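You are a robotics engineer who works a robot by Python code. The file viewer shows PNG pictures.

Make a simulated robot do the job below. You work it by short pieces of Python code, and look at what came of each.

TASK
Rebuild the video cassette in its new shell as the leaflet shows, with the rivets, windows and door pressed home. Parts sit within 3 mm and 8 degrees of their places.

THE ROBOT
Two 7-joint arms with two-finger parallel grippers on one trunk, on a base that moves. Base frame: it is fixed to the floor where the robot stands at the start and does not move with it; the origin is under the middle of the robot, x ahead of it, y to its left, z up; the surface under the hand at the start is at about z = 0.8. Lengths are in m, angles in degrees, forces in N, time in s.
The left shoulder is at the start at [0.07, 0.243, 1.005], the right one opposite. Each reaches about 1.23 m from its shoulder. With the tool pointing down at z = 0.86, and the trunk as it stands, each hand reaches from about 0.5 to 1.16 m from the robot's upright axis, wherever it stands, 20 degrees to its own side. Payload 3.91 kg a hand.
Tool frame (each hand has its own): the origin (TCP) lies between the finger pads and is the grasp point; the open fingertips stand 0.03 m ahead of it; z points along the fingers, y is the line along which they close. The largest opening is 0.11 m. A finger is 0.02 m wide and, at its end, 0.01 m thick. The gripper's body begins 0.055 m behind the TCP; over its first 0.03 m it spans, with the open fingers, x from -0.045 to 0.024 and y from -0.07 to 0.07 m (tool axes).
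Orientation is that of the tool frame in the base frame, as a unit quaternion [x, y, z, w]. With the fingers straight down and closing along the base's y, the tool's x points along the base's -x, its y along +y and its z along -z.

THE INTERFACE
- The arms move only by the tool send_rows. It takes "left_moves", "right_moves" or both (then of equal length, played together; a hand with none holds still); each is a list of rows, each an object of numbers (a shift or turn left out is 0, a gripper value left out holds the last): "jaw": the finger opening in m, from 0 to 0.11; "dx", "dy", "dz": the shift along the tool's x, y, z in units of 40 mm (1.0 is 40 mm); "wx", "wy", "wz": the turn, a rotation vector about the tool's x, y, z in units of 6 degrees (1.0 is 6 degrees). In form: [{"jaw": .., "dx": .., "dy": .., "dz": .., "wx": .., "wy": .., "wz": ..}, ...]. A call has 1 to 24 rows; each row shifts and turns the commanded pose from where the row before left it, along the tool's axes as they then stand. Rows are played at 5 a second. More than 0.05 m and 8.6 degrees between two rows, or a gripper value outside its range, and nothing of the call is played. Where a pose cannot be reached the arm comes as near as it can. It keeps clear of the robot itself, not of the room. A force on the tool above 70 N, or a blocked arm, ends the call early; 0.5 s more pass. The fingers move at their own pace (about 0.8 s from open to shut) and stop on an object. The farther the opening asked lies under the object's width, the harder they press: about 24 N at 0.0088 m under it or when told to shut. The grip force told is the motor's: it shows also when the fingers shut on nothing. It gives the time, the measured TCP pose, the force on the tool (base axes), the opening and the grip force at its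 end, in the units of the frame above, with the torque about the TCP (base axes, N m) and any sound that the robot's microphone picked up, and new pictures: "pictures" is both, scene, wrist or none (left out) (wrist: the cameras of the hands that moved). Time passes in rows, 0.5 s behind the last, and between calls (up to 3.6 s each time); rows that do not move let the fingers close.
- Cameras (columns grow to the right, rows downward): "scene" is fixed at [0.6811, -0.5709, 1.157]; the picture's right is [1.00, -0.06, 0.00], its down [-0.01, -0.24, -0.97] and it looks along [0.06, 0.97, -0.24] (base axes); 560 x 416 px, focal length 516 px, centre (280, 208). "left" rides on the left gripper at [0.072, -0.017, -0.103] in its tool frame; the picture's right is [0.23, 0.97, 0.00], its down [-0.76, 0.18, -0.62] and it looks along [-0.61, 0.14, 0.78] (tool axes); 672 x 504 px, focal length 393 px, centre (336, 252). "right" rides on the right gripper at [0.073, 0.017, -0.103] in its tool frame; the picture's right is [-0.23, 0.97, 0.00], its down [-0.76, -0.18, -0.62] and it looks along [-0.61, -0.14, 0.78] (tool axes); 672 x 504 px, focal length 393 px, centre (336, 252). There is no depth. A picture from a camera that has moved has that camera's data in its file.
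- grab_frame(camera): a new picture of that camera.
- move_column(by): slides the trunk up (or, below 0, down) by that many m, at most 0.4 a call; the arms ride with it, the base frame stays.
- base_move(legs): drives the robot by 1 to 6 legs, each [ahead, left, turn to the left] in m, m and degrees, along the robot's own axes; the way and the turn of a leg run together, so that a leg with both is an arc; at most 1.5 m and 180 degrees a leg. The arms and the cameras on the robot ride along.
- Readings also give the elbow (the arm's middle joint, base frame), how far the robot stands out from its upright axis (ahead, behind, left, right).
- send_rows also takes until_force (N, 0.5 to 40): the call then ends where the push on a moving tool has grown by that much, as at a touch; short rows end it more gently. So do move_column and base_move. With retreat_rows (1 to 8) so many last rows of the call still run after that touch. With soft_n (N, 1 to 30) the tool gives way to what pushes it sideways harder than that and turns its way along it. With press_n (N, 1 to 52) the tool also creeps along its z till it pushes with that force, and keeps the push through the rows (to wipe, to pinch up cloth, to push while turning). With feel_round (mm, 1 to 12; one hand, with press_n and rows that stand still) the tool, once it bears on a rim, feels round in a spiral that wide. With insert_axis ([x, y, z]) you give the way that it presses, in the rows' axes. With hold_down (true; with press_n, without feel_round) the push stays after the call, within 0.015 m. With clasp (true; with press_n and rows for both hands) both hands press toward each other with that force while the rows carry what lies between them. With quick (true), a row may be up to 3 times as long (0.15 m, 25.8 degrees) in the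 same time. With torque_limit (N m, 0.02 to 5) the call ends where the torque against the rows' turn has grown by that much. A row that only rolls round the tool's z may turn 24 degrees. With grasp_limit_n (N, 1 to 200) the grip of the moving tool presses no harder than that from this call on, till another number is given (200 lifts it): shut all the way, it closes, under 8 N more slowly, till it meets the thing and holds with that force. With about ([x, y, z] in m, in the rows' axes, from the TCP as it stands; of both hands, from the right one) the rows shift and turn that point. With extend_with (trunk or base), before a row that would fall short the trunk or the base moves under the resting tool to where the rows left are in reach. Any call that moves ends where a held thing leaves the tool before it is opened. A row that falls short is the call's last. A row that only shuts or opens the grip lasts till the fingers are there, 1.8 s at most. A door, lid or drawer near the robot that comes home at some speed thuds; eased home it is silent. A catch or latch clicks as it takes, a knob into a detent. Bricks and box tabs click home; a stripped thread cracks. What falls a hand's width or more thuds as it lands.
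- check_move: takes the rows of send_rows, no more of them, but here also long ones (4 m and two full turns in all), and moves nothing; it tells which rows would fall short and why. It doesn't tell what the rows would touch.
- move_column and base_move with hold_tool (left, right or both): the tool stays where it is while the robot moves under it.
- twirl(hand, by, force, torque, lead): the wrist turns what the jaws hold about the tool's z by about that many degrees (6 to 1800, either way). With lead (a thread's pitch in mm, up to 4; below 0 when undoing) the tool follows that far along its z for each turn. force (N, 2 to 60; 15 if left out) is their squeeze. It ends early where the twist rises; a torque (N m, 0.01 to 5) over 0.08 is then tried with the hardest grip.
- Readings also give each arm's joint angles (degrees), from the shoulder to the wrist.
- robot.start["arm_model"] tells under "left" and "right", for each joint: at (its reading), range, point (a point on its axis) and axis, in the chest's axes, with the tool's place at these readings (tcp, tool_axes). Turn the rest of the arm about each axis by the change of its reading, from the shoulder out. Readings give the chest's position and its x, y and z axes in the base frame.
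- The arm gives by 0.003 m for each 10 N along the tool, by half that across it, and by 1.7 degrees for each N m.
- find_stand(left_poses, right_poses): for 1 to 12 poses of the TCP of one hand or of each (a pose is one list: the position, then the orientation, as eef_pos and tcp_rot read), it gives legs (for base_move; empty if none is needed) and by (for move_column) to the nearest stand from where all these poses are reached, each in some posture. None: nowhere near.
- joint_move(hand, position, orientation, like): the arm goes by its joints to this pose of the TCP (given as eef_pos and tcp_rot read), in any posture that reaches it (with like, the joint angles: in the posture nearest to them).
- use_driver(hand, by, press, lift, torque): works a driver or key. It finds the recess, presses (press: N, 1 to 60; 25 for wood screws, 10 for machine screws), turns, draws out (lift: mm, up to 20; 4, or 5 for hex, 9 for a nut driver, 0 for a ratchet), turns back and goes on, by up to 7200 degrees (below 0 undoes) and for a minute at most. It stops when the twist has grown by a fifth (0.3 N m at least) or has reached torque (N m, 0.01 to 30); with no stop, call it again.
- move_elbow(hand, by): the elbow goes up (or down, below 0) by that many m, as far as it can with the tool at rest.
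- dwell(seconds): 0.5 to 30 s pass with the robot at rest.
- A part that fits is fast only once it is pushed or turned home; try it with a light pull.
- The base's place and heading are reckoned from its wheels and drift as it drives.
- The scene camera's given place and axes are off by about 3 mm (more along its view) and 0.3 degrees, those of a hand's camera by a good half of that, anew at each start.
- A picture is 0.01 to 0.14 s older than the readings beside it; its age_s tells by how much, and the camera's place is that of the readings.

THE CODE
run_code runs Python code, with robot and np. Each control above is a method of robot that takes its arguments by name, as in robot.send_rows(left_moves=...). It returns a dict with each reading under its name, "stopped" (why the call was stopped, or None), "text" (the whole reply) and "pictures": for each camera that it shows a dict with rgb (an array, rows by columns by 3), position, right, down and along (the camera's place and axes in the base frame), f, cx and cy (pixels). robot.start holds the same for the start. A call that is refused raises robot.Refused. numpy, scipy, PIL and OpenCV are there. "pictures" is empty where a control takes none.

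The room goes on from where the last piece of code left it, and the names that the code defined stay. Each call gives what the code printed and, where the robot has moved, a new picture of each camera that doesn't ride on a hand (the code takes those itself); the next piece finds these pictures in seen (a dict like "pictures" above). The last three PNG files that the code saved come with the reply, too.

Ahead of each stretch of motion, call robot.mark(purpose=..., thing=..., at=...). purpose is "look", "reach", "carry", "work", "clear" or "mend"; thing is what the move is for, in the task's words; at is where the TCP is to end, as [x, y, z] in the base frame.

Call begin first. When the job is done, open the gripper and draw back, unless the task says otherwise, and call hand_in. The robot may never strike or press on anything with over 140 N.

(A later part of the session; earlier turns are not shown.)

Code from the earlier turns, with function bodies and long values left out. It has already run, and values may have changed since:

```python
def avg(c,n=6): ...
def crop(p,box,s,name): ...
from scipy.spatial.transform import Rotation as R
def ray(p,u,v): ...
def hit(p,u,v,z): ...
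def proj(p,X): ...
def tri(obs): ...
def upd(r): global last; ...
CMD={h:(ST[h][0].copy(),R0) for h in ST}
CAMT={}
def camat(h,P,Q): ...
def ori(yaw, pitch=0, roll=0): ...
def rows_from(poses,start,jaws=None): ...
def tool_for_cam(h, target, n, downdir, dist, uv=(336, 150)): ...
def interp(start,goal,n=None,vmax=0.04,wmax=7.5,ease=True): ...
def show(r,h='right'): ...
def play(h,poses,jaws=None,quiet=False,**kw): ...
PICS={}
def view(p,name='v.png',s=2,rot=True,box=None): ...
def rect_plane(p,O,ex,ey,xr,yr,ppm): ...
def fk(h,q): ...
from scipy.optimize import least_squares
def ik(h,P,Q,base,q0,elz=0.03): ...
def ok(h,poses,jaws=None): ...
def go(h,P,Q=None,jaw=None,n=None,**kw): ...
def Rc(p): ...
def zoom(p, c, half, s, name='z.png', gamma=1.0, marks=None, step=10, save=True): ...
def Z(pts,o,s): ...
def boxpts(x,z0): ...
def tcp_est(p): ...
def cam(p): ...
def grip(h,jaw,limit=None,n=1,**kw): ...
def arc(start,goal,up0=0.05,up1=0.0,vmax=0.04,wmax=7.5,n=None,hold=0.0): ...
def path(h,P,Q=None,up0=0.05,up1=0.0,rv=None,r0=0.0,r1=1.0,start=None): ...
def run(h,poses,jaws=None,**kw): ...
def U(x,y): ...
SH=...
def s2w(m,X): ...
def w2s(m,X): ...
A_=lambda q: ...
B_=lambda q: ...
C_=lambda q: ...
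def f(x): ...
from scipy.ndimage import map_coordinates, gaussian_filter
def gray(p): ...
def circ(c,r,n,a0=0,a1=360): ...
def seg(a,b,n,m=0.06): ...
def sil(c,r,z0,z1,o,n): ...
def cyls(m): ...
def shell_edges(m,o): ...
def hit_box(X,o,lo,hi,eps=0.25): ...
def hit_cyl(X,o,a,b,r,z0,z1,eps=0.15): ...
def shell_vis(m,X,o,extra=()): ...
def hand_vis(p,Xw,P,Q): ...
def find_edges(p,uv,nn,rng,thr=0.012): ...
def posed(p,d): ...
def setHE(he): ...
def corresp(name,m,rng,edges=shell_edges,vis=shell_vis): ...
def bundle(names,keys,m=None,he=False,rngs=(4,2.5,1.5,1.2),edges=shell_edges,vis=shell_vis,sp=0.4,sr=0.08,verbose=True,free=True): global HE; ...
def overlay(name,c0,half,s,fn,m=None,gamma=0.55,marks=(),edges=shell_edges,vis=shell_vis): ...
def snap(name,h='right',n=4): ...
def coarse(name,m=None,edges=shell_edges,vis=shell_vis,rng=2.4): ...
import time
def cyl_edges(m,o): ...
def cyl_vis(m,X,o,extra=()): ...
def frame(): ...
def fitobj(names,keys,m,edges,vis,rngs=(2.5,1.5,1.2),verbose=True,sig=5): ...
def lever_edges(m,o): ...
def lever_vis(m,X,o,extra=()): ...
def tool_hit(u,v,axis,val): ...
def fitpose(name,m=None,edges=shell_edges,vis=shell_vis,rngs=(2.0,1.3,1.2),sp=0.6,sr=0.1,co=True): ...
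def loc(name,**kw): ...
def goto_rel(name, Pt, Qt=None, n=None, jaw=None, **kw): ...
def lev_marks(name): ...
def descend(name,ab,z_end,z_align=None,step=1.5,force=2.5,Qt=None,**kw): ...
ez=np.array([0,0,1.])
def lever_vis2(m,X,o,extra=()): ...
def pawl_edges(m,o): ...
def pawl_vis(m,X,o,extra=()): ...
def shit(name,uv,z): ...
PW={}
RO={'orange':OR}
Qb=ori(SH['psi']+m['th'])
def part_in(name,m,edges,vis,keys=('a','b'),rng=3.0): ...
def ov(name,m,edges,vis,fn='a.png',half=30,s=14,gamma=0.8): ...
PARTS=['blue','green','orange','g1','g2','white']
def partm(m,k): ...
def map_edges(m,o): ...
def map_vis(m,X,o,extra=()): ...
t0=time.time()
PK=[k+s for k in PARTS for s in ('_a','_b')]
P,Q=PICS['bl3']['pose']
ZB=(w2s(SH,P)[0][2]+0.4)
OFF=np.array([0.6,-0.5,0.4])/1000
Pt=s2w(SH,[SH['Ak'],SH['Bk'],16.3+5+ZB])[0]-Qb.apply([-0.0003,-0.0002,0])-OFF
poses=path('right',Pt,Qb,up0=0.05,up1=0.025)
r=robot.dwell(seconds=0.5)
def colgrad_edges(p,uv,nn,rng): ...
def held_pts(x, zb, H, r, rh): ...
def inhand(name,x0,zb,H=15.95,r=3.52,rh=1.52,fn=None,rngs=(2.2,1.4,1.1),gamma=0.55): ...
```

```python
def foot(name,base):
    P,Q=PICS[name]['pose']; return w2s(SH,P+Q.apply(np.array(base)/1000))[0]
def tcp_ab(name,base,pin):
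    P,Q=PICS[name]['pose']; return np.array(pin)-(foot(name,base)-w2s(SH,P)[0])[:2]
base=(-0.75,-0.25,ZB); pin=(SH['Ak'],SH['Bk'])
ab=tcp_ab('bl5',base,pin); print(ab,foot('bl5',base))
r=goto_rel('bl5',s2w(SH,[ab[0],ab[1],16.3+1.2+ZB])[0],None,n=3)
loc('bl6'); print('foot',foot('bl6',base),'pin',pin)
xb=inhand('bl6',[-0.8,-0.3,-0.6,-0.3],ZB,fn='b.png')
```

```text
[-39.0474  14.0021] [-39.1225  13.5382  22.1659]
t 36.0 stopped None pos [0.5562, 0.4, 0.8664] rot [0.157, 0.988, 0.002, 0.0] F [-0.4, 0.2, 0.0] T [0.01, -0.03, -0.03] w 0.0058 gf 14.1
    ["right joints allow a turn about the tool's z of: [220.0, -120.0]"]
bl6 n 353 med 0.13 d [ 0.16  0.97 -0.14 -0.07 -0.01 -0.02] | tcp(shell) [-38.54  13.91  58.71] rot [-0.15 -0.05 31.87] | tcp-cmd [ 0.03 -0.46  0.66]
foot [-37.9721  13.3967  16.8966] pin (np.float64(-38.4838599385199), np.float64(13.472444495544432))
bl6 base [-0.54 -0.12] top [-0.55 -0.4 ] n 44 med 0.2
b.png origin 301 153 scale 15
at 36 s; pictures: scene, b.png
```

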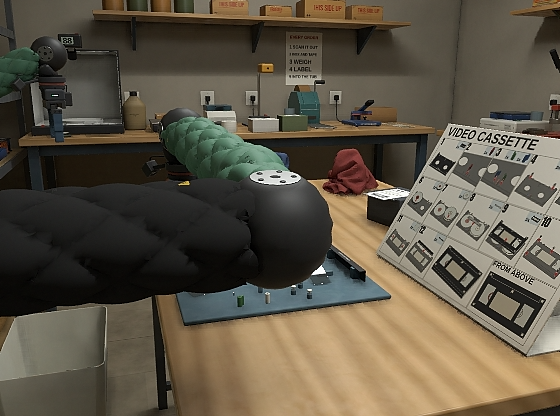

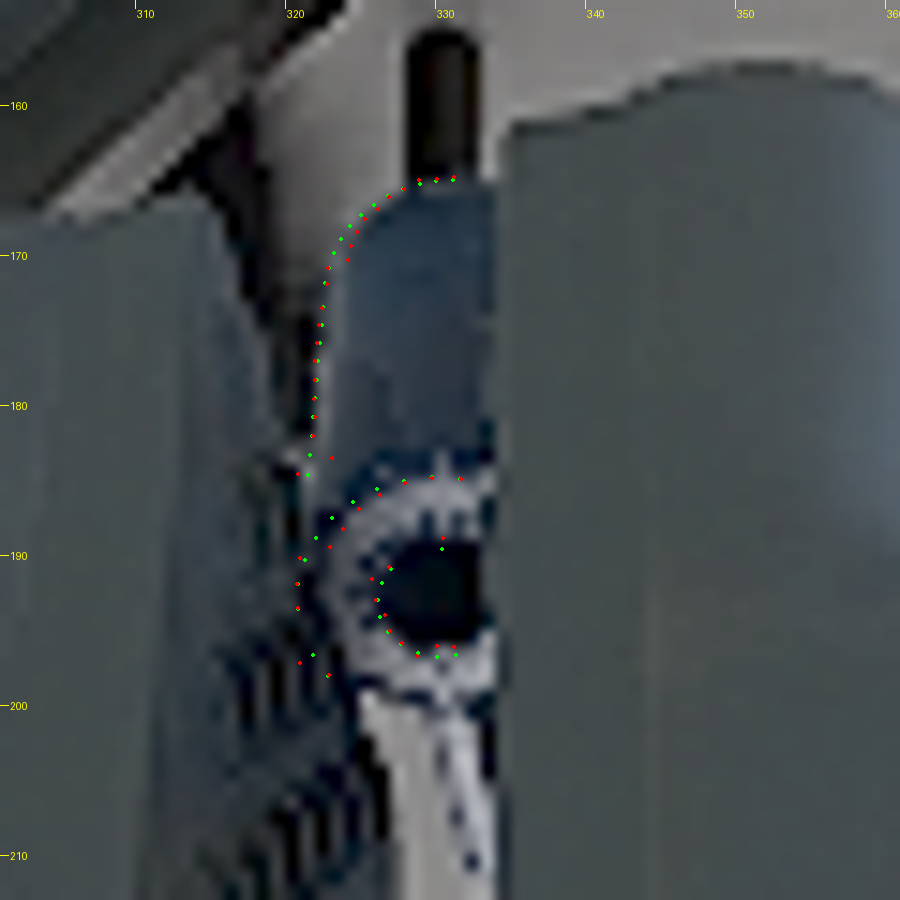

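```python
base=(-0.58,-0.15,ZB); ab=tcp_ab('bl6',base,pin); cur=w2s(SH,PICS['bl6']['pose'][0])[0]; ab=cur[:2]+0.7*(ab-cur[:2]); print(ab)
r=descend('bl6',ab,48.6,z_align=cur[2]-0.2,step=1.3,force=2.5)
loc('bl7'); print('foot',foot('bl7',base),'pin',pin)
xb=inhand('bl7',[-0.6,-0.2,-0.6,-0.3],ZB,fn='b.png')
```

```text
[-38.8365  13.8444]
t 38.1 stopped None pos [0.557, 0.4016, 0.8559] rot [0.157, 0.988, 0.001, -0.001] F [-0.4, 0.6, 0.7] T [0.0, 0.03, -0.02] w 0.0058 gf 14.1
    ["right joints allow a turn about the tool's z of: [220.0, -120.0]"]
bl7 n 311 med 0.36 d [ 0.  0.  0.  0. -0.  0.] | tcp(shell) [-38.78  13.8   49.17] rot [-0.11  0.08 31.85] | tcp-cmd [ 0.09 -0.48  1.23]
foot [-38.3995  13.4628   7.356 ] pin (np.float64(-38.4838599385199), np.float64(13.472444495544432))
bl7 base [-0.61  0.05] top [-0.54 -0.39] n 43 med 0.2
b.png origin 301 153 scale 15
at 38 s; pictures: scene, b.png
```

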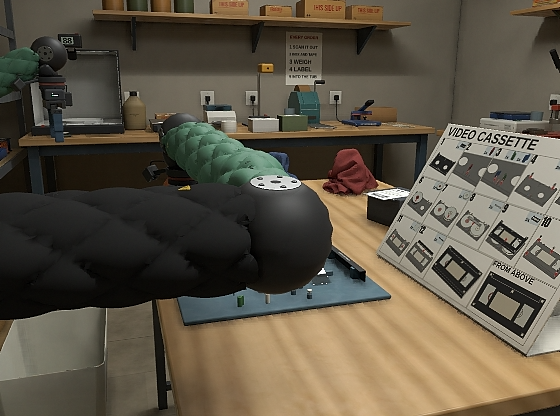

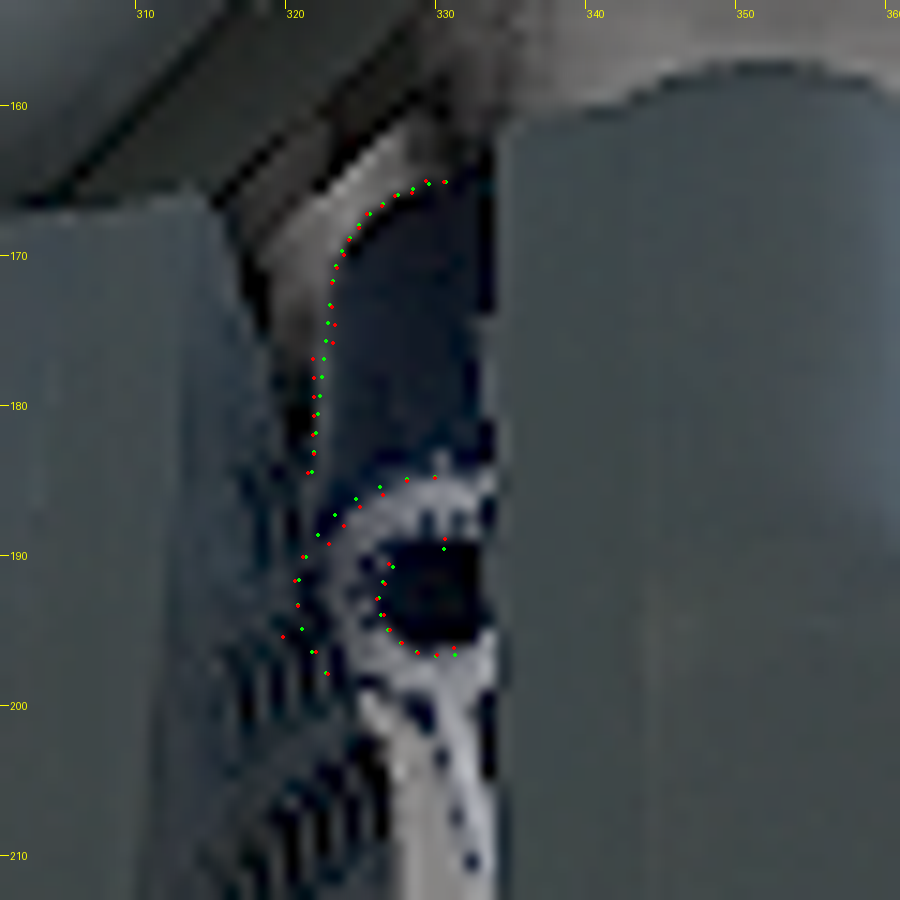

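```python
_ls=least_squares
def least_squares(f,x0,**kw):
    x0=np.array(x0,float)
    if np.abs(x0).max()<0.05:
        s=_ls(lambda y:f(y-1),x0+1,**kw); s.x=s.x-1; return s
    return _ls(f,x0,**kw)
def release(jaw,up=0.025,n=3):
    grip('right',jaw,quiet=True)
    Pc,Qc=CMD['right']; return play('right',interp(CMD['right'],(Pc+ez*up,Qc),n))
robot.mark(purpose='clear',thing='blue pawl',at=(CMD['right'][0]+ez*0.02).tolist())
r=release(0.014,0.022)
HELD=[]; EXTRA=[('box',(-43,-3,2),(-30,3,18.5)),('box',(-43,7.5,2),(-30.5,18,19.5)),('absent','blue')]
_sv=shell_vis
def shell_vis(m,X,o,extra=()): return _sv(m,X,o,[e for e in extra if e[0]!='absent'])
loc('bl8',vis=shell_vis)
m=dict(PW['blue'],a=pin[0],b=pin[1],zb=2.3,th=-32,tt=1.05,tl=8.2)
fitobj(['bl8'],['a','b','th'],m,pawl_edges,pawl_vis); ov('bl8',m,pawl_edges,pawl_vis,gamma=0.6)
```

```text
t 39.5 stopped None pos [0.5575, 0.4013, 0.8773] rot [0.158, 0.987, 0.001, 0.0] F [-0.7, 1.1, 0.4] T [-0.01, -0.03, 0.01] w 0.0138 gf 0.0
    ["right joints allow a turn about the tool's z of: [220.0, -120.0]"]
bl8 n 356 med 0.1 d [-0.07 -0.16 -0.74 -0.06  0.01 -0.09] | tcp(shell) [-38.3   13.89  69.13] rot [-0.03 -0.01 31.95] | tcp-cmd [ 0.53 -0.29 -0.81]
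{'a': -38.65, 'b': 13.49, 'th': -40.88} [(91, np.float64(0.25))]
a.png origin 300 124 scale 14
at 40 s; pictures: scene, a.png
```

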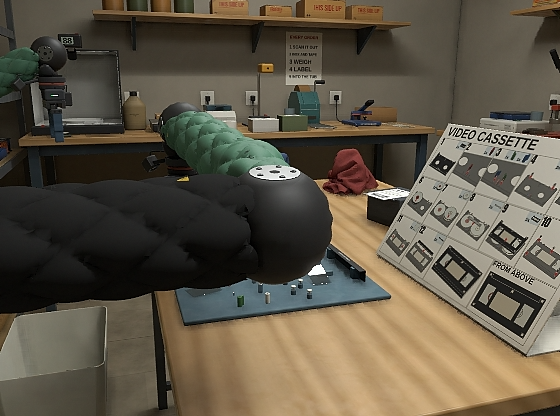

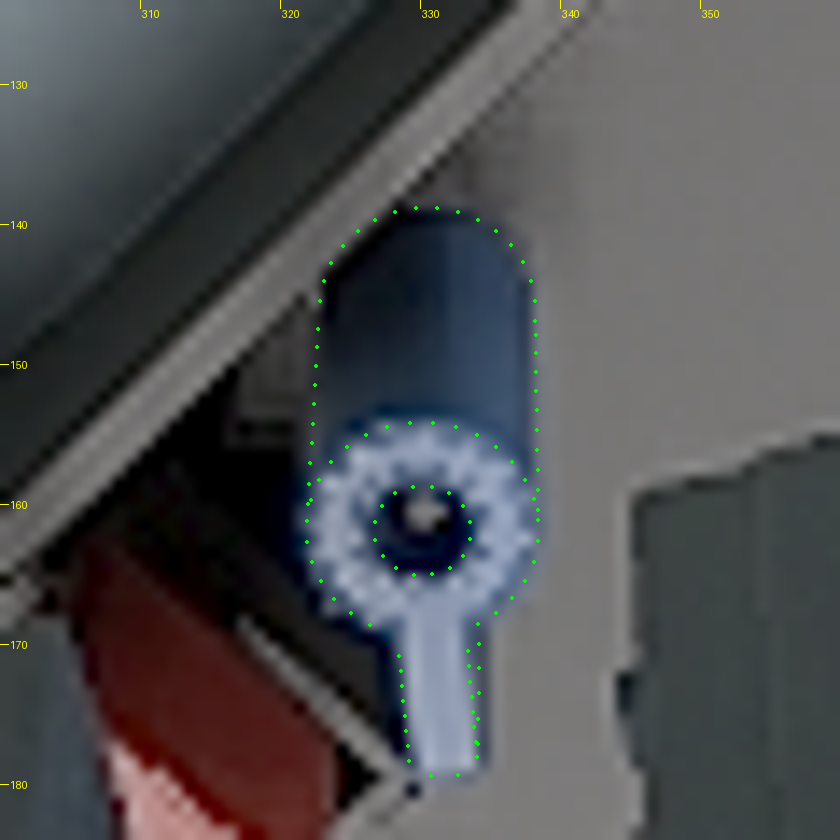

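```python
robot.mark(purpose='mend',thing='blue pawl',at=s2w(SH,[-42,19.5,43.5])[0].tolist())
th0=m['th']; Qr=ori(SH['psi']-60); ctr=np.array([m['a'],m['b']])
def tcp_for(ab,z,Q,txy): return s2w(SH,[ab[0],ab[1],z])[0]-Q.apply([txy[0]/1000,txy[1]/1000,0])
r=goto_rel('bl8',tcp_for(ctr,51.0,Qr,(-7,-0.2)),Qr,n=5,jaw=0.016)
loc('bl9',vis=shell_vis)
m9=dict(m); fitobj(['bl9'],['a','b','th'],m9,pawl_edges,pawl_vis); ov('bl9',m9,pawl_edges,pawl_vis,gamma=0.6)
P,Q=PICS['bl9']['pose']; print(Q.inv().apply(s2w(SH,[m9['a'],m9['b'],18.3])[0]-P)*1000)
```

```text
t 40.9 stopped None pos [0.5514, 0.4073, 0.8607] rot [0.39, 0.921, 0.0, -0.002] F [0.1, -0.1, -1.4] T [0.01, 0.0, -0.01] w 0.0157 gf 0.2
    ["right joints allow a turn about the tool's z of: [190.0, -140.0]"]
bl9 n 241 med 0.2 d [ 1.08 -0.04 -0.97 -0.01 -0.05 -0.07] | tcp(shell) [-40.75  20.71  51.97] rot [-0.05  0.18 59.73] | tcp-cmd [1.48 1.04 0.17]
{'a': -38.74, 'b': 13.31, 'th': -39.08} [(74, np.float64(0.12))]
a.png origin 301 159 scale 14
[-7.5049 -1.9683 33.6533]
at 41 s; pictures: scene, a.png
```

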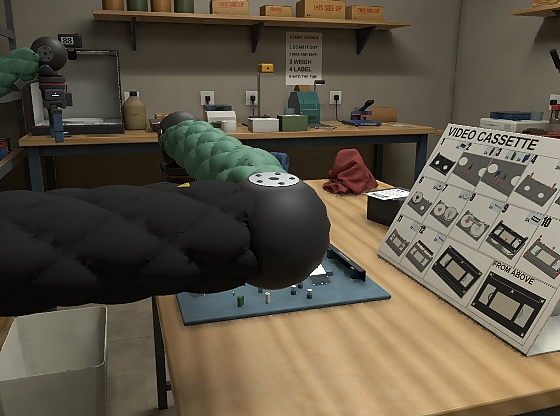

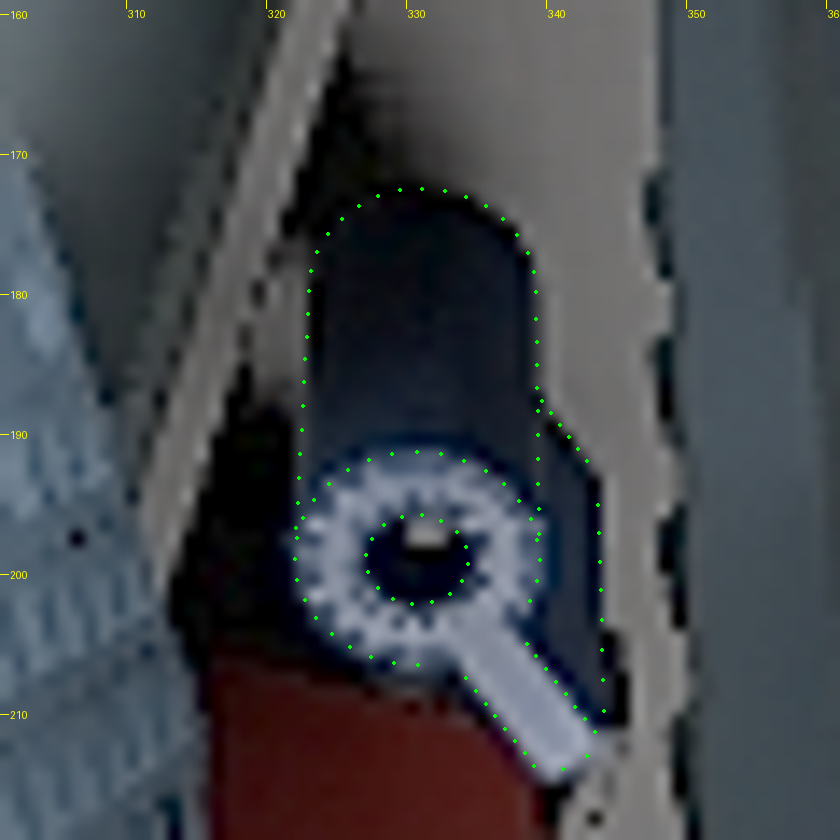

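```python
ctr=np.array([-38.6,13.4])
r=goto_rel('bl9',tcp_for(ctr,43.6,Qr,(-7,-0.2)),Qr,n=3,jaw=0.0125)
loc('bl10',vis=shell_vis)
P,Q=PICS['bl10']['pose']; print(Q.inv().apply(s2w(SH,[ctr[0],ctr[1],18.3])[0]-P)*1000)
m10=dict(m9); fitobj(['bl10'],['a','b'],m10,pawl_edges,pawl_vis); ov('bl10',m10,pawl_edges,pawl_vis,gamma=0.6)
```

```text
t 42.0 stopped None pos [0.551, 0.4053, 0.8519] rot [0.394, 0.919, 0.0, -0.002] F [0.3, 0.6, -0.7] T [0.0, 0.01, 0.0] w 0.0131 gf 0.0
    ["right joints allow a turn about the tool's z of: [190.0, -150.0]"]
bl10 n 194 med 0.19 d [ 0.1   0.59 -0.08 -0.02 -0.07  0.04] | tcp(shell) [-42.55  19.53  44.01] rot [-0.    0.16 60.15] | tcp-cmd [0.88 0.86 0.57]
[-7.3448  0.4106 25.688 ]
{'a': -38.71, 'b': 13.29} [(35, np.float64(0.22))]
a.png origin 306 168 scale 14
at 42 s; pictures: scene, a.png
```

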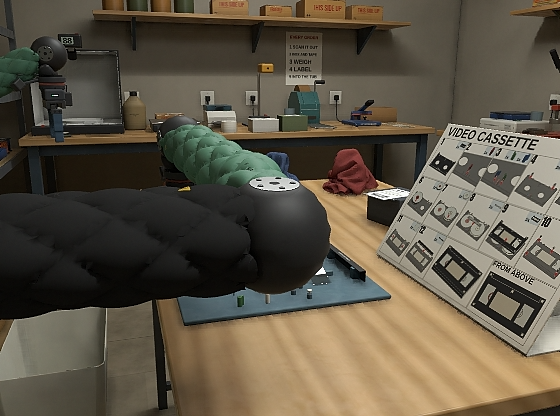

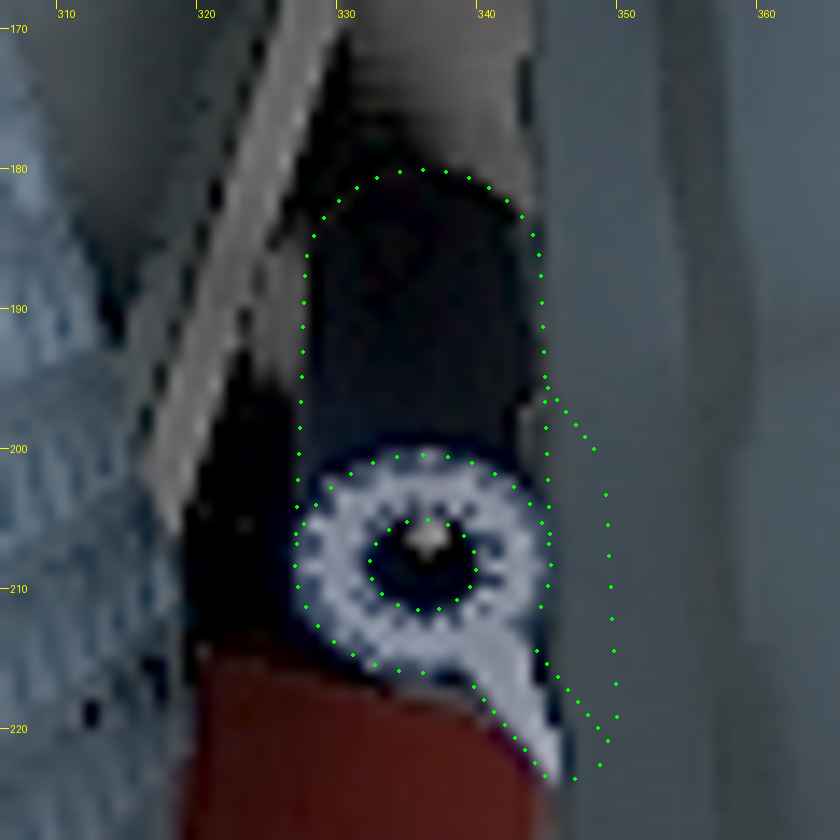

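```python
Pc,Qc=CMD['right']; Pc=Pc+Qc.apply([0.0002,0.0004,0])
r=play('right',[(Pc,Qc)]*2,[0.013,0.0],grasp_limit_n=5)
piv=Pc+Qc.apply([-0.0074,-0.0002,0])
poses=[]
for a in (2.5,5.5,7.5):
    Rz=R.from_euler('z',a,degrees=True); poses.append((piv+Rz.apply(Pc-piv),Rz*Qc))
r=play('right',poses)
loc('bl11',vis=shell_vis)
robot.mark(purpose='clear',thing='blue pawl',at=(CMD['right'][0]+ez*0.015).tolist())
r=release(0.016,0.016)
loc('bl12',vis=shell_vis)
m12=dict(m9,th=-32); fitobj(['bl12'],['a','b','th'],m12,pawl_edges,pawl_vis); ov('bl12',m12,pawl_edges,pawl_vis,gamma=0.6)
zoom(PICS['bl11'],(336,198),30,14,'b.png',gamma=0.6)
```

```text
t 43.2 stopped None pos [0.5507, 0.4053, 0.8518] rot [0.395, 0.919, 0.001, 0.003] F [-0.7, 0.6, 1.6] T [0.0, 0.02, 0.0] w 0.0061 gf 21.4
    ["right joints allow a turn about the tool's z of: [190.0, -150.0]"]
t 44.4 stopped None pos [0.5498, 0.4044, 0.851] rot [0.332, 0.943, 0.003, 0.002] F [0.5, 0.9, 2.0] T [-0.01, -0.01, -0.03] w 0.0062 gf 21.0
    ["right joints allow a turn about the tool's z of: [200.0, -140.0]"]
bl11 n 226 med 0.16 d [ 1.33  0.78  0.07 -0.02 -0.07 -0.1 ] | tcp(shell) [-43.32  18.94  43.82] rot [-0.25 -0.26 52.68] | tcp-cmd [0.8  0.38 0.39]
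t 46.1 stopped None pos [0.5493, 0.4045, 0.8674] rot [0.332, 0.943, 0.002, 0.001] F [0.3, 0.5, 1.0] T [-0.02, 0.0, -0.01] w 0.0161 gf 0.1
    ["right joints allow a turn about the tool's z of: [200.0, -140.0]"]
bl12 n 280 med 0.17 d [ 1.2   0.9  -0.2   0.03 -0.08 -0.08] | tcp(shell) [-43.12  18.95  59.78] rot [-0.15 -0.24 52.62] | tcp-cmd [0.99 0.44 0.34]
{'a': -38.94, 'b': 13.25, 'th': -31.42} [(61, np.float64(0.22))]
a.png origin 305 148 scale 14
b.png origin 306 168 scale 14
at 46 s; pictures: scene, a.png, b.png
```

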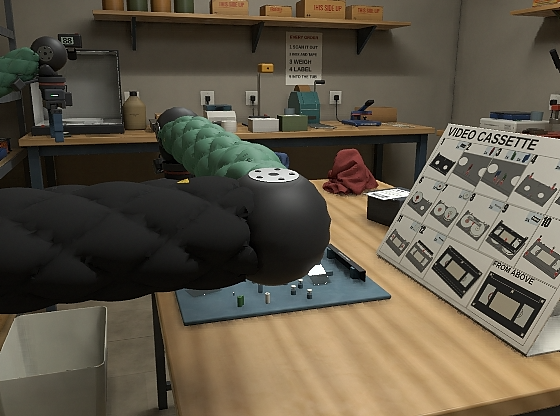

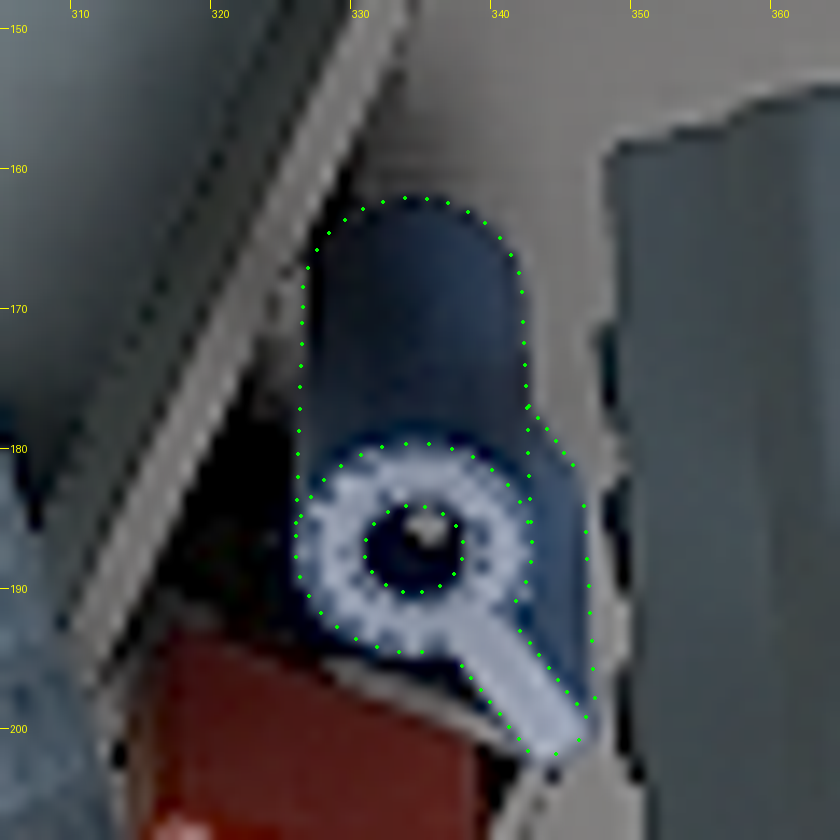

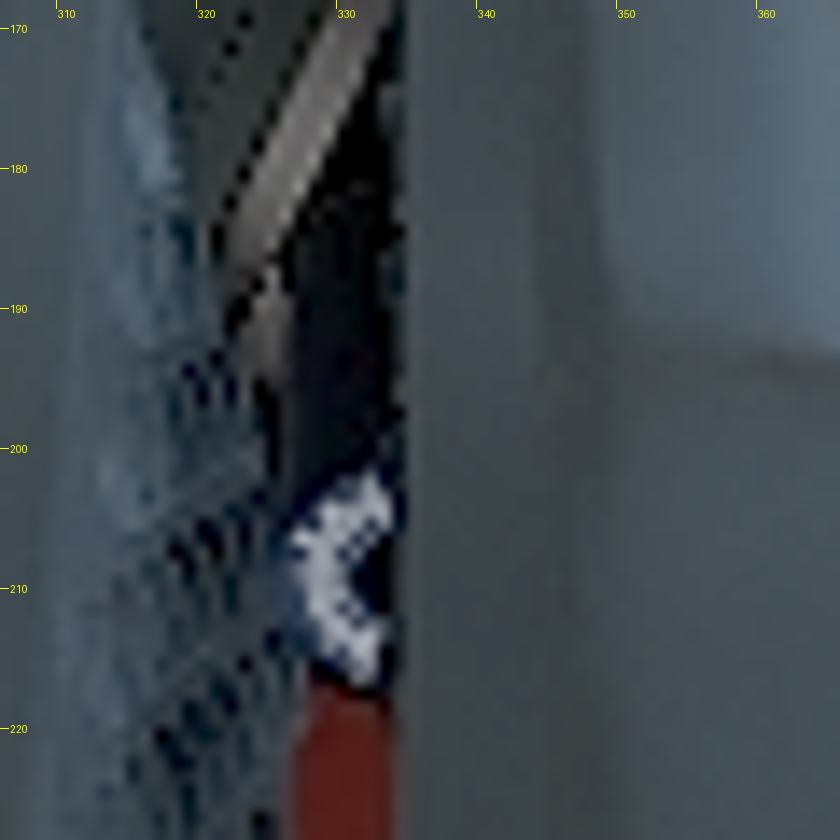

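```python
Qg=ori(SH['psi']-128); gab=(SH['green_a'],SH['green_b'])
robot.mark(purpose='reach',thing='green pawl',at=tcp_for(gab,41,Qg,(6.5,-0.2)).tolist())
poses=path('right',tcp_for(gab,52,Qg,(6.5,-0.2))-OFF,Qg,up0=0.02,up1=0.035); print(len(poses))
r=run('right',poses,jaws=0.016)
def locm(name): snap(name); return fitpose(name,edges=map_edges,vis=map_vis)
locm('gr1')
m=dict(PW['green'],a=gab[0],b=gab[1],zb=-0.45,tt=1.05,tl=8.2)
fitobj(['gr1'],['a','b','th'],m,pawl_edges,pawl_vis); ov('gr1',m,pawl_edges,pawl_vis); view(PICS['gr1'],'b.png',2,box=(0,0,672,340))
P,Q=PICS['gr1']['pose']; print(Q.inv().apply(s2w(SH,[m['a'],m['b'],-0.45])[0]-P)*1000)
```

```text
12
t 49.0 stopped None pos [0.6589, 0.1687, 0.8591] rot [0.841, 0.541, 0.003, -0.001] F [-0.1, -0.8, 0.9] T [-0.01, -0.02, 0.02] w 0.0161 gf 0.1
    ["right joints allow a turn about the tool's z of: [140.0, -200.0]"]
gr1 n 174 med 0.17 d [ 1.85  0.81 -0.47  0.09 -0.02 -0.04] | tcp(shell) [   7.23 -235.61   50.36] rot [ -0.47   0.25 128.23] | tcp-cmd [ 1.5   0.26 -1.24]
{'a': 9.93, 'b': -230.77, 'th': 31.1} [(108, np.float64(0.25))]
a.png origin 296 130 scale 14
[ 5.0946 -0.8571 50.8493]
at 49 s; pictures: scene, a.png, b.png
```

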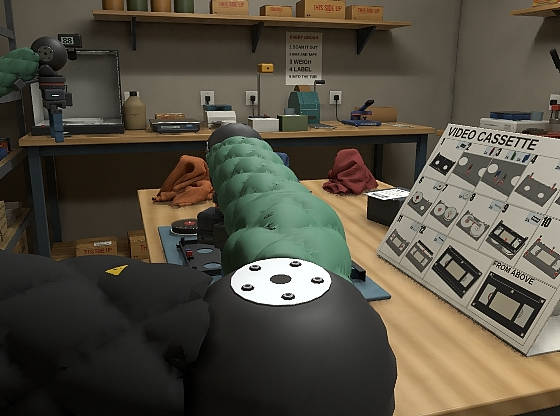

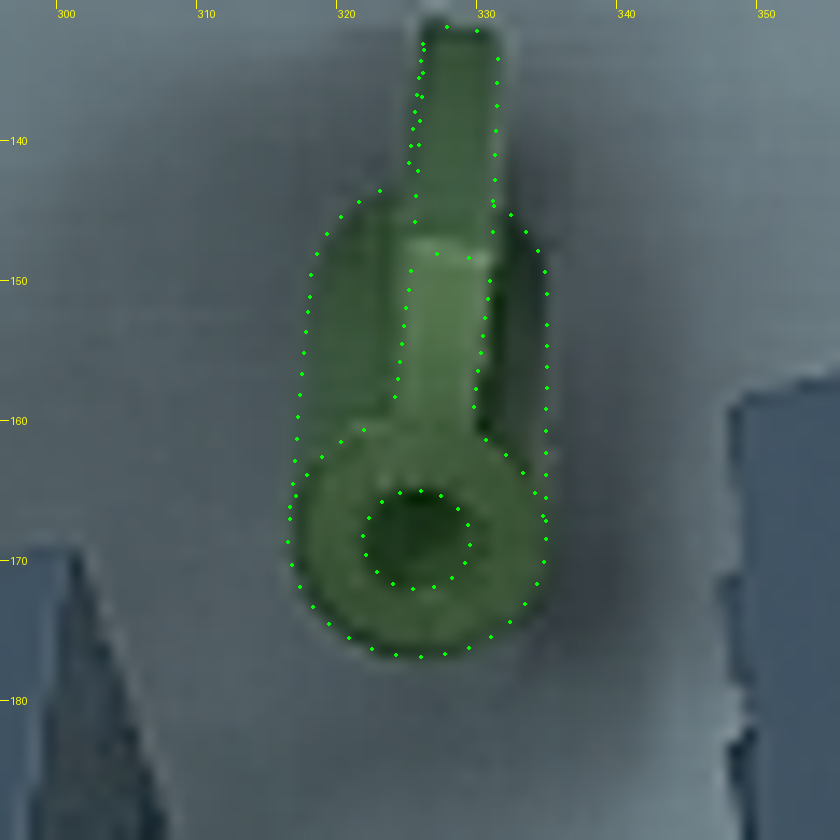

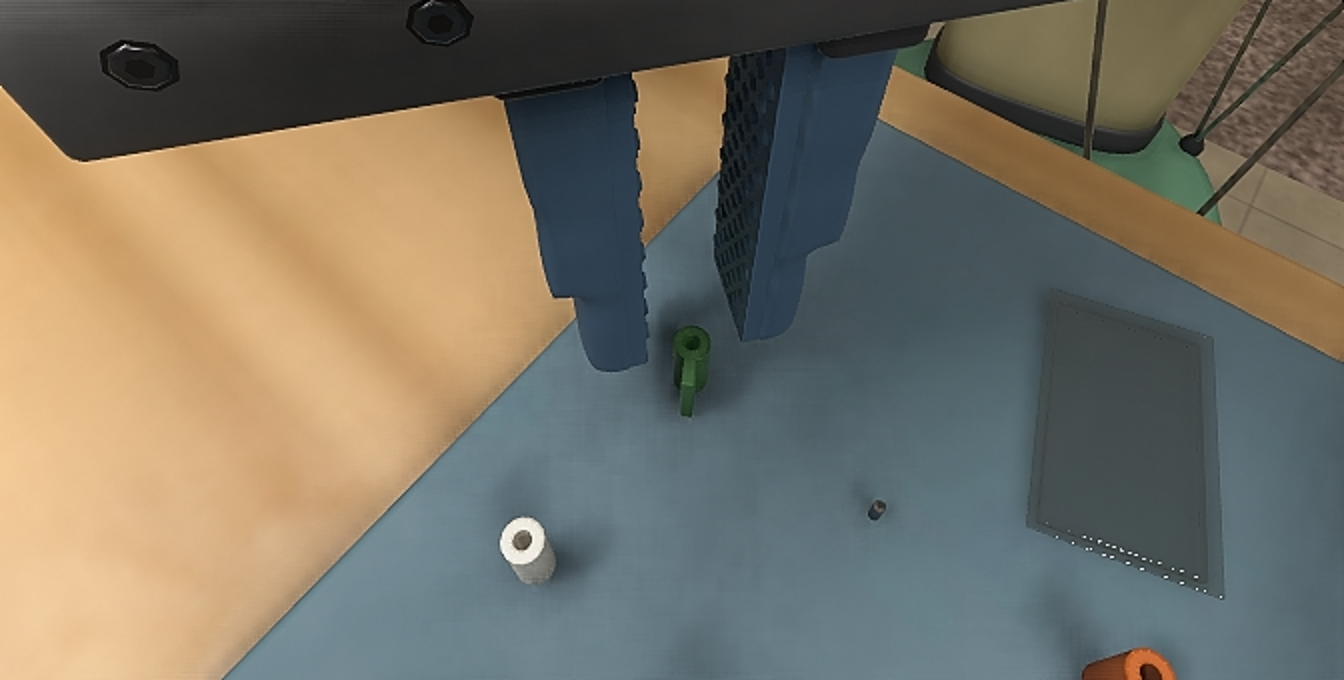

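```python
r=goto_rel('gr1',tcp_for((m['a'],m['b']),40.7,Qg,(6.5,-0.2)),Qg,n=3,jaw=0.013)
locm('gr2')
m2=dict(m); fitobj(['gr2'],['a','b','th'],m2,pawl_edges,pawl_vis); ov('gr2',m2,pawl_edges,pawl_vis)
P,Q=PICS['gr2']['pose']; print(Q.inv().apply(s2w(SH,[m2['a'],m2['b'],-0.45])[0]-P)*1000)
```

```text
t 50.5 stopped None pos [0.6581, 0.1683, 0.8502] rot [0.838, 0.545, -0.003, 0.003] F [0.4, 0.3, 0.1] T [0.0, -0.02, -0.02] w 0.0171 gf 0.0
    ["right joints allow a turn about the tool's z of: [140.0, -200.0]"]
gr2 n 157 med 0.14 d [ 1.69  0.7  -0.45  0.05 -0.02 -0.1 ] | tcp(shell) [   5.91 -235.76   42.31] rot [  0.37  -0.32 127.75] | tcp-cmd [1.27 0.46 0.37]
{'a': 10.06, 'b': -230.83, 'th': 32.24} [(107, np.float64(0.24))]
a.png origin 298 135 scale 14
[ 6.7249  0.19   42.7133]
at 50 s; pictures: scene, a.png
```

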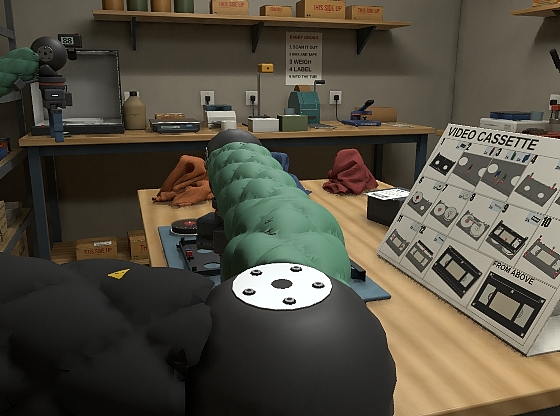

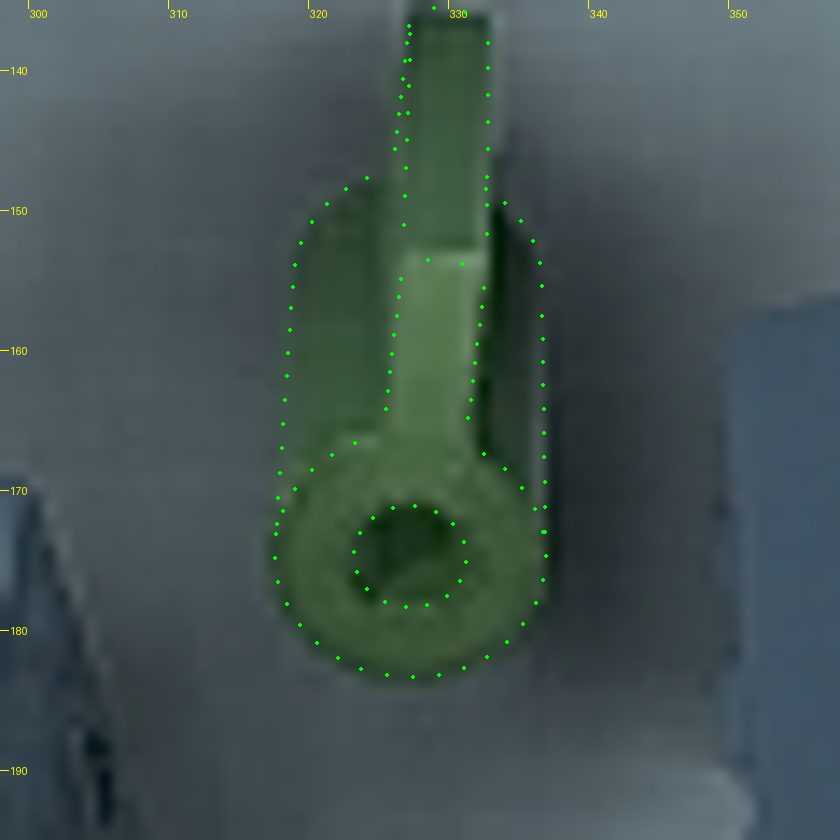

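```python
Pc,Qc=CMD['right']; Pc=Pc+Qc.apply([0.0001,0.0003,0.0014])
r=play('right',[(Pc,Qc)]*2,[None,0.0],grasp_limit_n=15)
EXTRA=EXTRA+[('absent','green')]; HELD=[((2,-4,24),(16,5,43))]
locm('gr3')
P,Q=PICS['gr3']['pose']; ZB=w2s(SH,P)[0][2]+0.45; print(ZB)
m3=dict(m2); PICS['gr3']['held']=[]; 
xg=inhand('gr3',[6.6,-0.1,6.6,-0.2],ZB,fn='b.png',gamma=0.7)
```

```text
t 51.4 stopped None pos [0.6577, 0.1691, 0.8498] rot [0.84, 0.543, -0.002, 0.002] F [-0.8, -0.5, -0.6] T [-0.02, 0.02, 0.0] w 0.0065 gf 13.5
    ["right joints allow a turn about the tool's z of: [140.0, -200.0]"]
gr3 n 111 med 0.1 d [ 2.1   0.47  0.25  0.02 -0.02 -0.09] | tcp(shell) [   6.4  -235.55   41.72] rot [  0.29  -0.21 128.04] | tcp-cmd [1.39 0.83 1.18]
42.16896990113635
gr3 base [ 5.94 -0.6 ] top [ 5.81 -0.33] n 64 med 0.39
b.png origin 296 137 scale 15
at 51 s; pictures: scene, b.png
```

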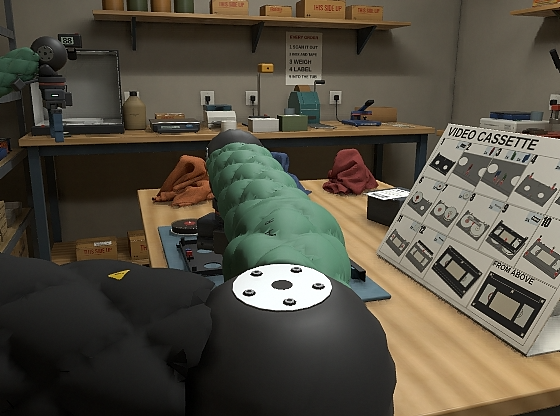

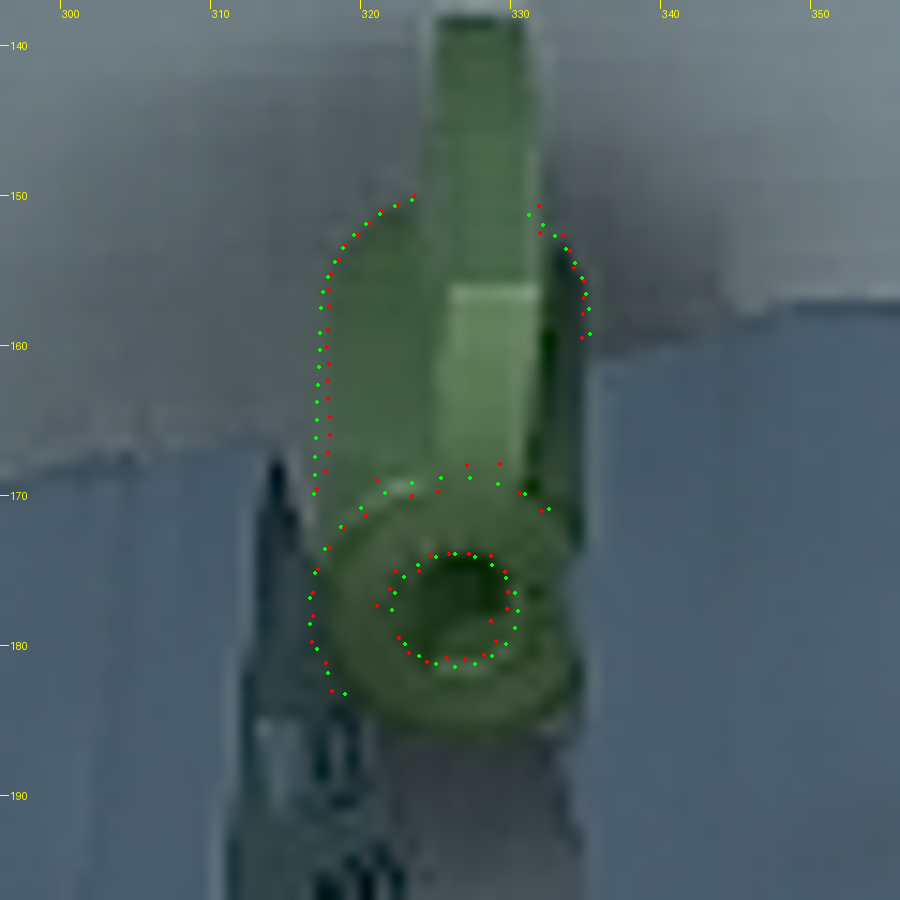

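```python
def lift_path(P,Q,lift=(0.004,0.013),up0=0.035,up1=0.025,**kw):
    Pc,Qc=CMD['right']; pre=[(Pc+ez*z,Qc) for z in lift]
    return pre+path('right',P,Q,up0=up0,up1=up1,start=pre[-1],**kw)
pin=(SH['Ak'],-SH['Bk']); base=(5.9,-0.4,ZB)
robot.mark(purpose='carry',thing='green pawl',at=tcp_for(pin,44.5,Qg,base).tolist())
poses=lift_path(tcp_for(pin,16.3+4+ZB,Qg,base)-np.array([1.2,0.5,0.5])/1000,Qg); print([round(w2s(SH,q[0])[0][2]-ZB) for q in poses])
r=run('right',poses)
loc('gr4',vis=shell_vis)
xg=inhand('gr4',[5.9,-0.4,5.8,-0.3],ZB,fn='b.png',gamma=0.6); base=(xg[0],xg[1],ZB); print('foot',foot('gr4',base),pin)
overlay('gr4',(336,160),(336,160),2,'a.png',vis=shell_vis)
```

```text
[2, 11, 30, 40, 43, 44, 43, 41, 35, 20]
t 54.0 stopped None pos [0.5596, 0.3681, 0.8704] rot [0.84, 0.543, -0.001, 0.001] F [-0.4, -0.4, 0.2] T [0.04, 0.01, -0.01] w 0.006 gf 13.9
    ["right joints allow a turn about the tool's z of: [160.0, -210.0]"]
gr4 n 289 med 0.17 d [ 1.9   0.73  0.3  -0.1  -0.04 -0.1 ] | tcp(shell) [-42.08 -18.08  63.12] rot [  0.18  -0.14 128.06] | tcp-cmd [0.86 0.71 1.15]
gr4 base [ 6.11 -0.68] top [ 5.8  -0.18] n 61 med 0.15
b.png origin 296 137 scale 15
foot [-38.9069 -12.973   20.93  ] (np.float64(-38.4838599385199), np.float64(-13.472444495544432))
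a.png origin 0 0 scale 2
at 54 s; pictures: scene, b.png, a.png
```

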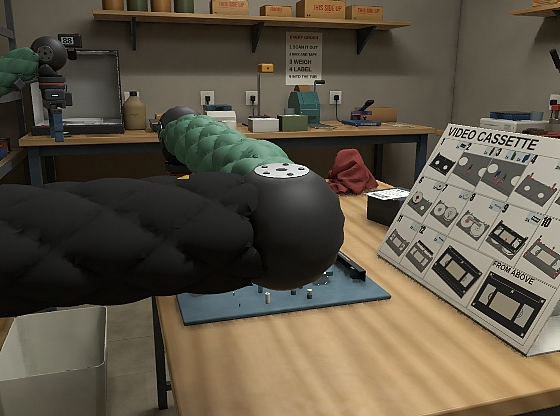

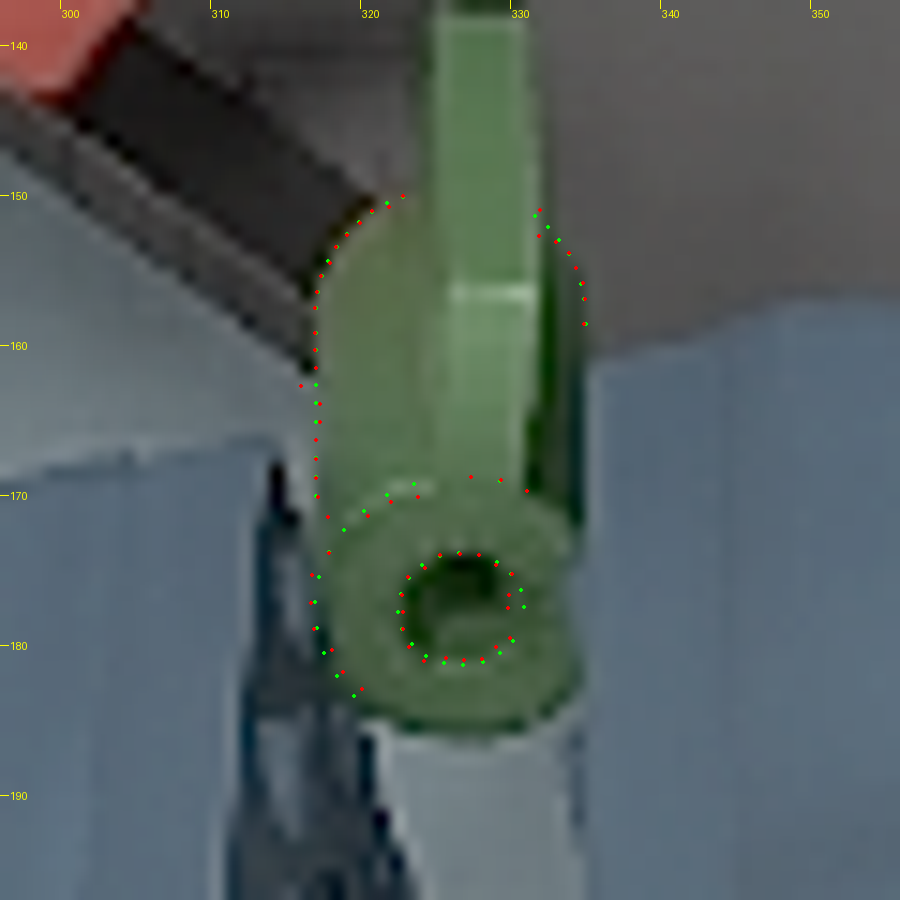

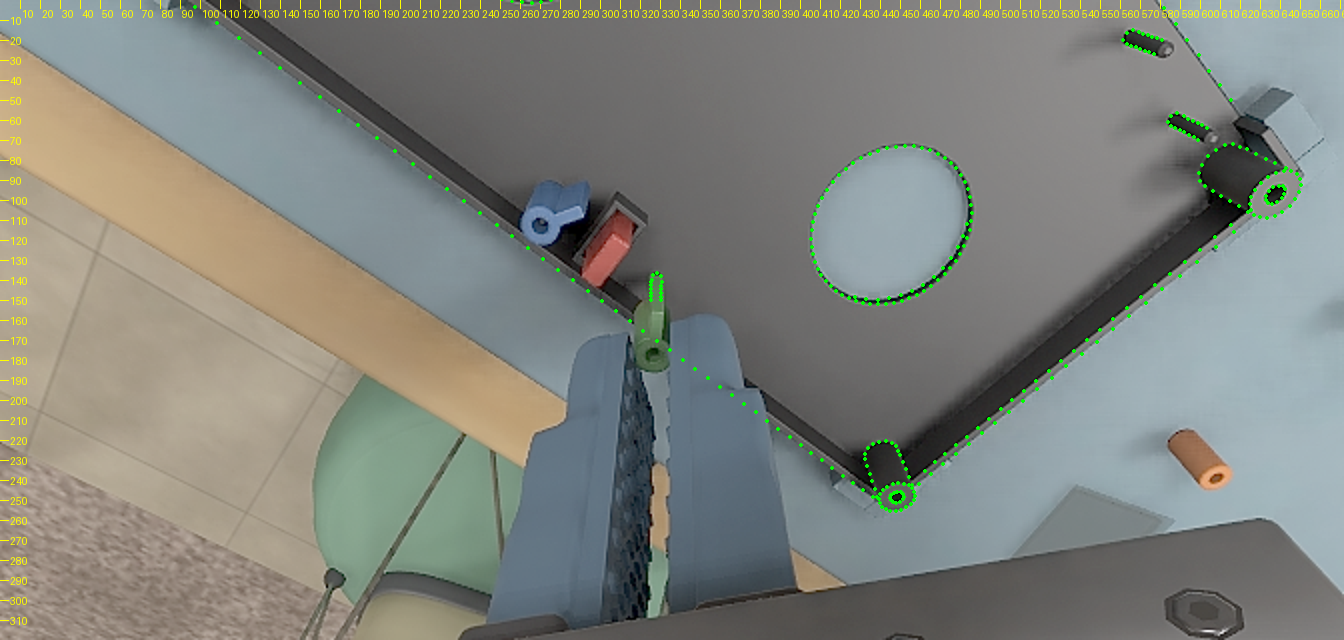

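```python
base=(6.05,-0.6,ZB); ab=tcp_ab('gr4',base,pin); cur=w2s(SH,PICS['gr4']['pose'][0])[0]; ab=cur[:2]+0.85*(ab-cur[:2])
r=goto_rel('gr4',s2w(SH,[ab[0],ab[1],16.3+1.2+ZB])[0],None,n=3)
loc('gr5',vis=shell_vis); print('foot',foot('gr5',base),'pin',pin)
```

```text
t 54.9 stopped None pos [0.5603, 0.368, 0.8671] rot [0.84, 0.543, -0.001, 0.001] F [-0.1, 0.1, -0.1] T [0.01, -0.02, 0.01] w 0.006 gf 13.4
    ["right joints allow a turn about the tool's z of: [160.0, -210.0]"]
gr5 n 289 med 0.17 d [ 2.15  0.63 -0.18 -0.05 -0.05 -0.06] | tcp(shell) [-41.38 -18.27  59.79] rot [  0.16  -0.15 128.06] | tcp-cmd [1.17 0.95 1.27]
foot [-38.1719 -13.2556  17.6017] pin (np.float64(-38.4838599385199), np.float64(-13.472444495544432))
at 55 s; pictures: scene
```

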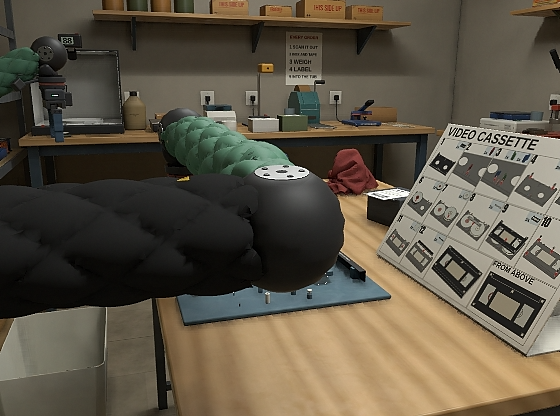

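```python
ab=tcp_ab('gr5',base,pin); cur=w2s(SH,PICS['gr5']['pose'][0])[0]; ab=cur[:2]+0.7*(ab-cur[:2])
r=descend('gr5',ab,2.3+ZB,z_align=cur[2]-0.4,step=1.6,force=2.5)
loc('gr6',vis=shell_vis); print('foot',foot('gr6',base),'pin',pin)
xg=inhand('gr6',[6.0,-0.5,5.8,-0.3],ZB,fn='b.png',gamma=0.6)
```

```text
t 56.2 stopped stopped in row 4 (right hand): the force on the tool changed by as much as was asked; the commanded pose now lies on the row's line, as far along as the tool got pos [0.5599, 0.3678, 0.8642] rot [0.84, 0.543, -0.001, 0.0] F [-0.5, 0.2, -0.3] T [-0.02, 0.0, -0.01] w 0.006 gf 13.6
    ["right joints allow a turn about the tool's z of: [130.0, -210.0]", "stopped in row 4 (right hand): the force on the tool changed by as much as was asked; the commanded pose now lies on the row's line, as far along as the tool got"]
gr6 n 290 med 0.16 d [ 2.03  0.73 -0.16 -0.07 -0.05 -0.13] | tcp(shell) [-41.85 -18.9   57.14] rot [  0.17  -0.03 128.07] | tcp-cmd [1.48 0.43 0.6 ]
foot [-38.6752 -13.8313  14.9607] pin (np.float64(-38.4838599385199), np.float64(-13.472444495544432))
gr6 base [ 6.07 -0.72] top [ 5.78 -0.17] n 62 med 0.16
b.png origin 296 137 scale 15
at 56 s; pictures: scene, b.png
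```

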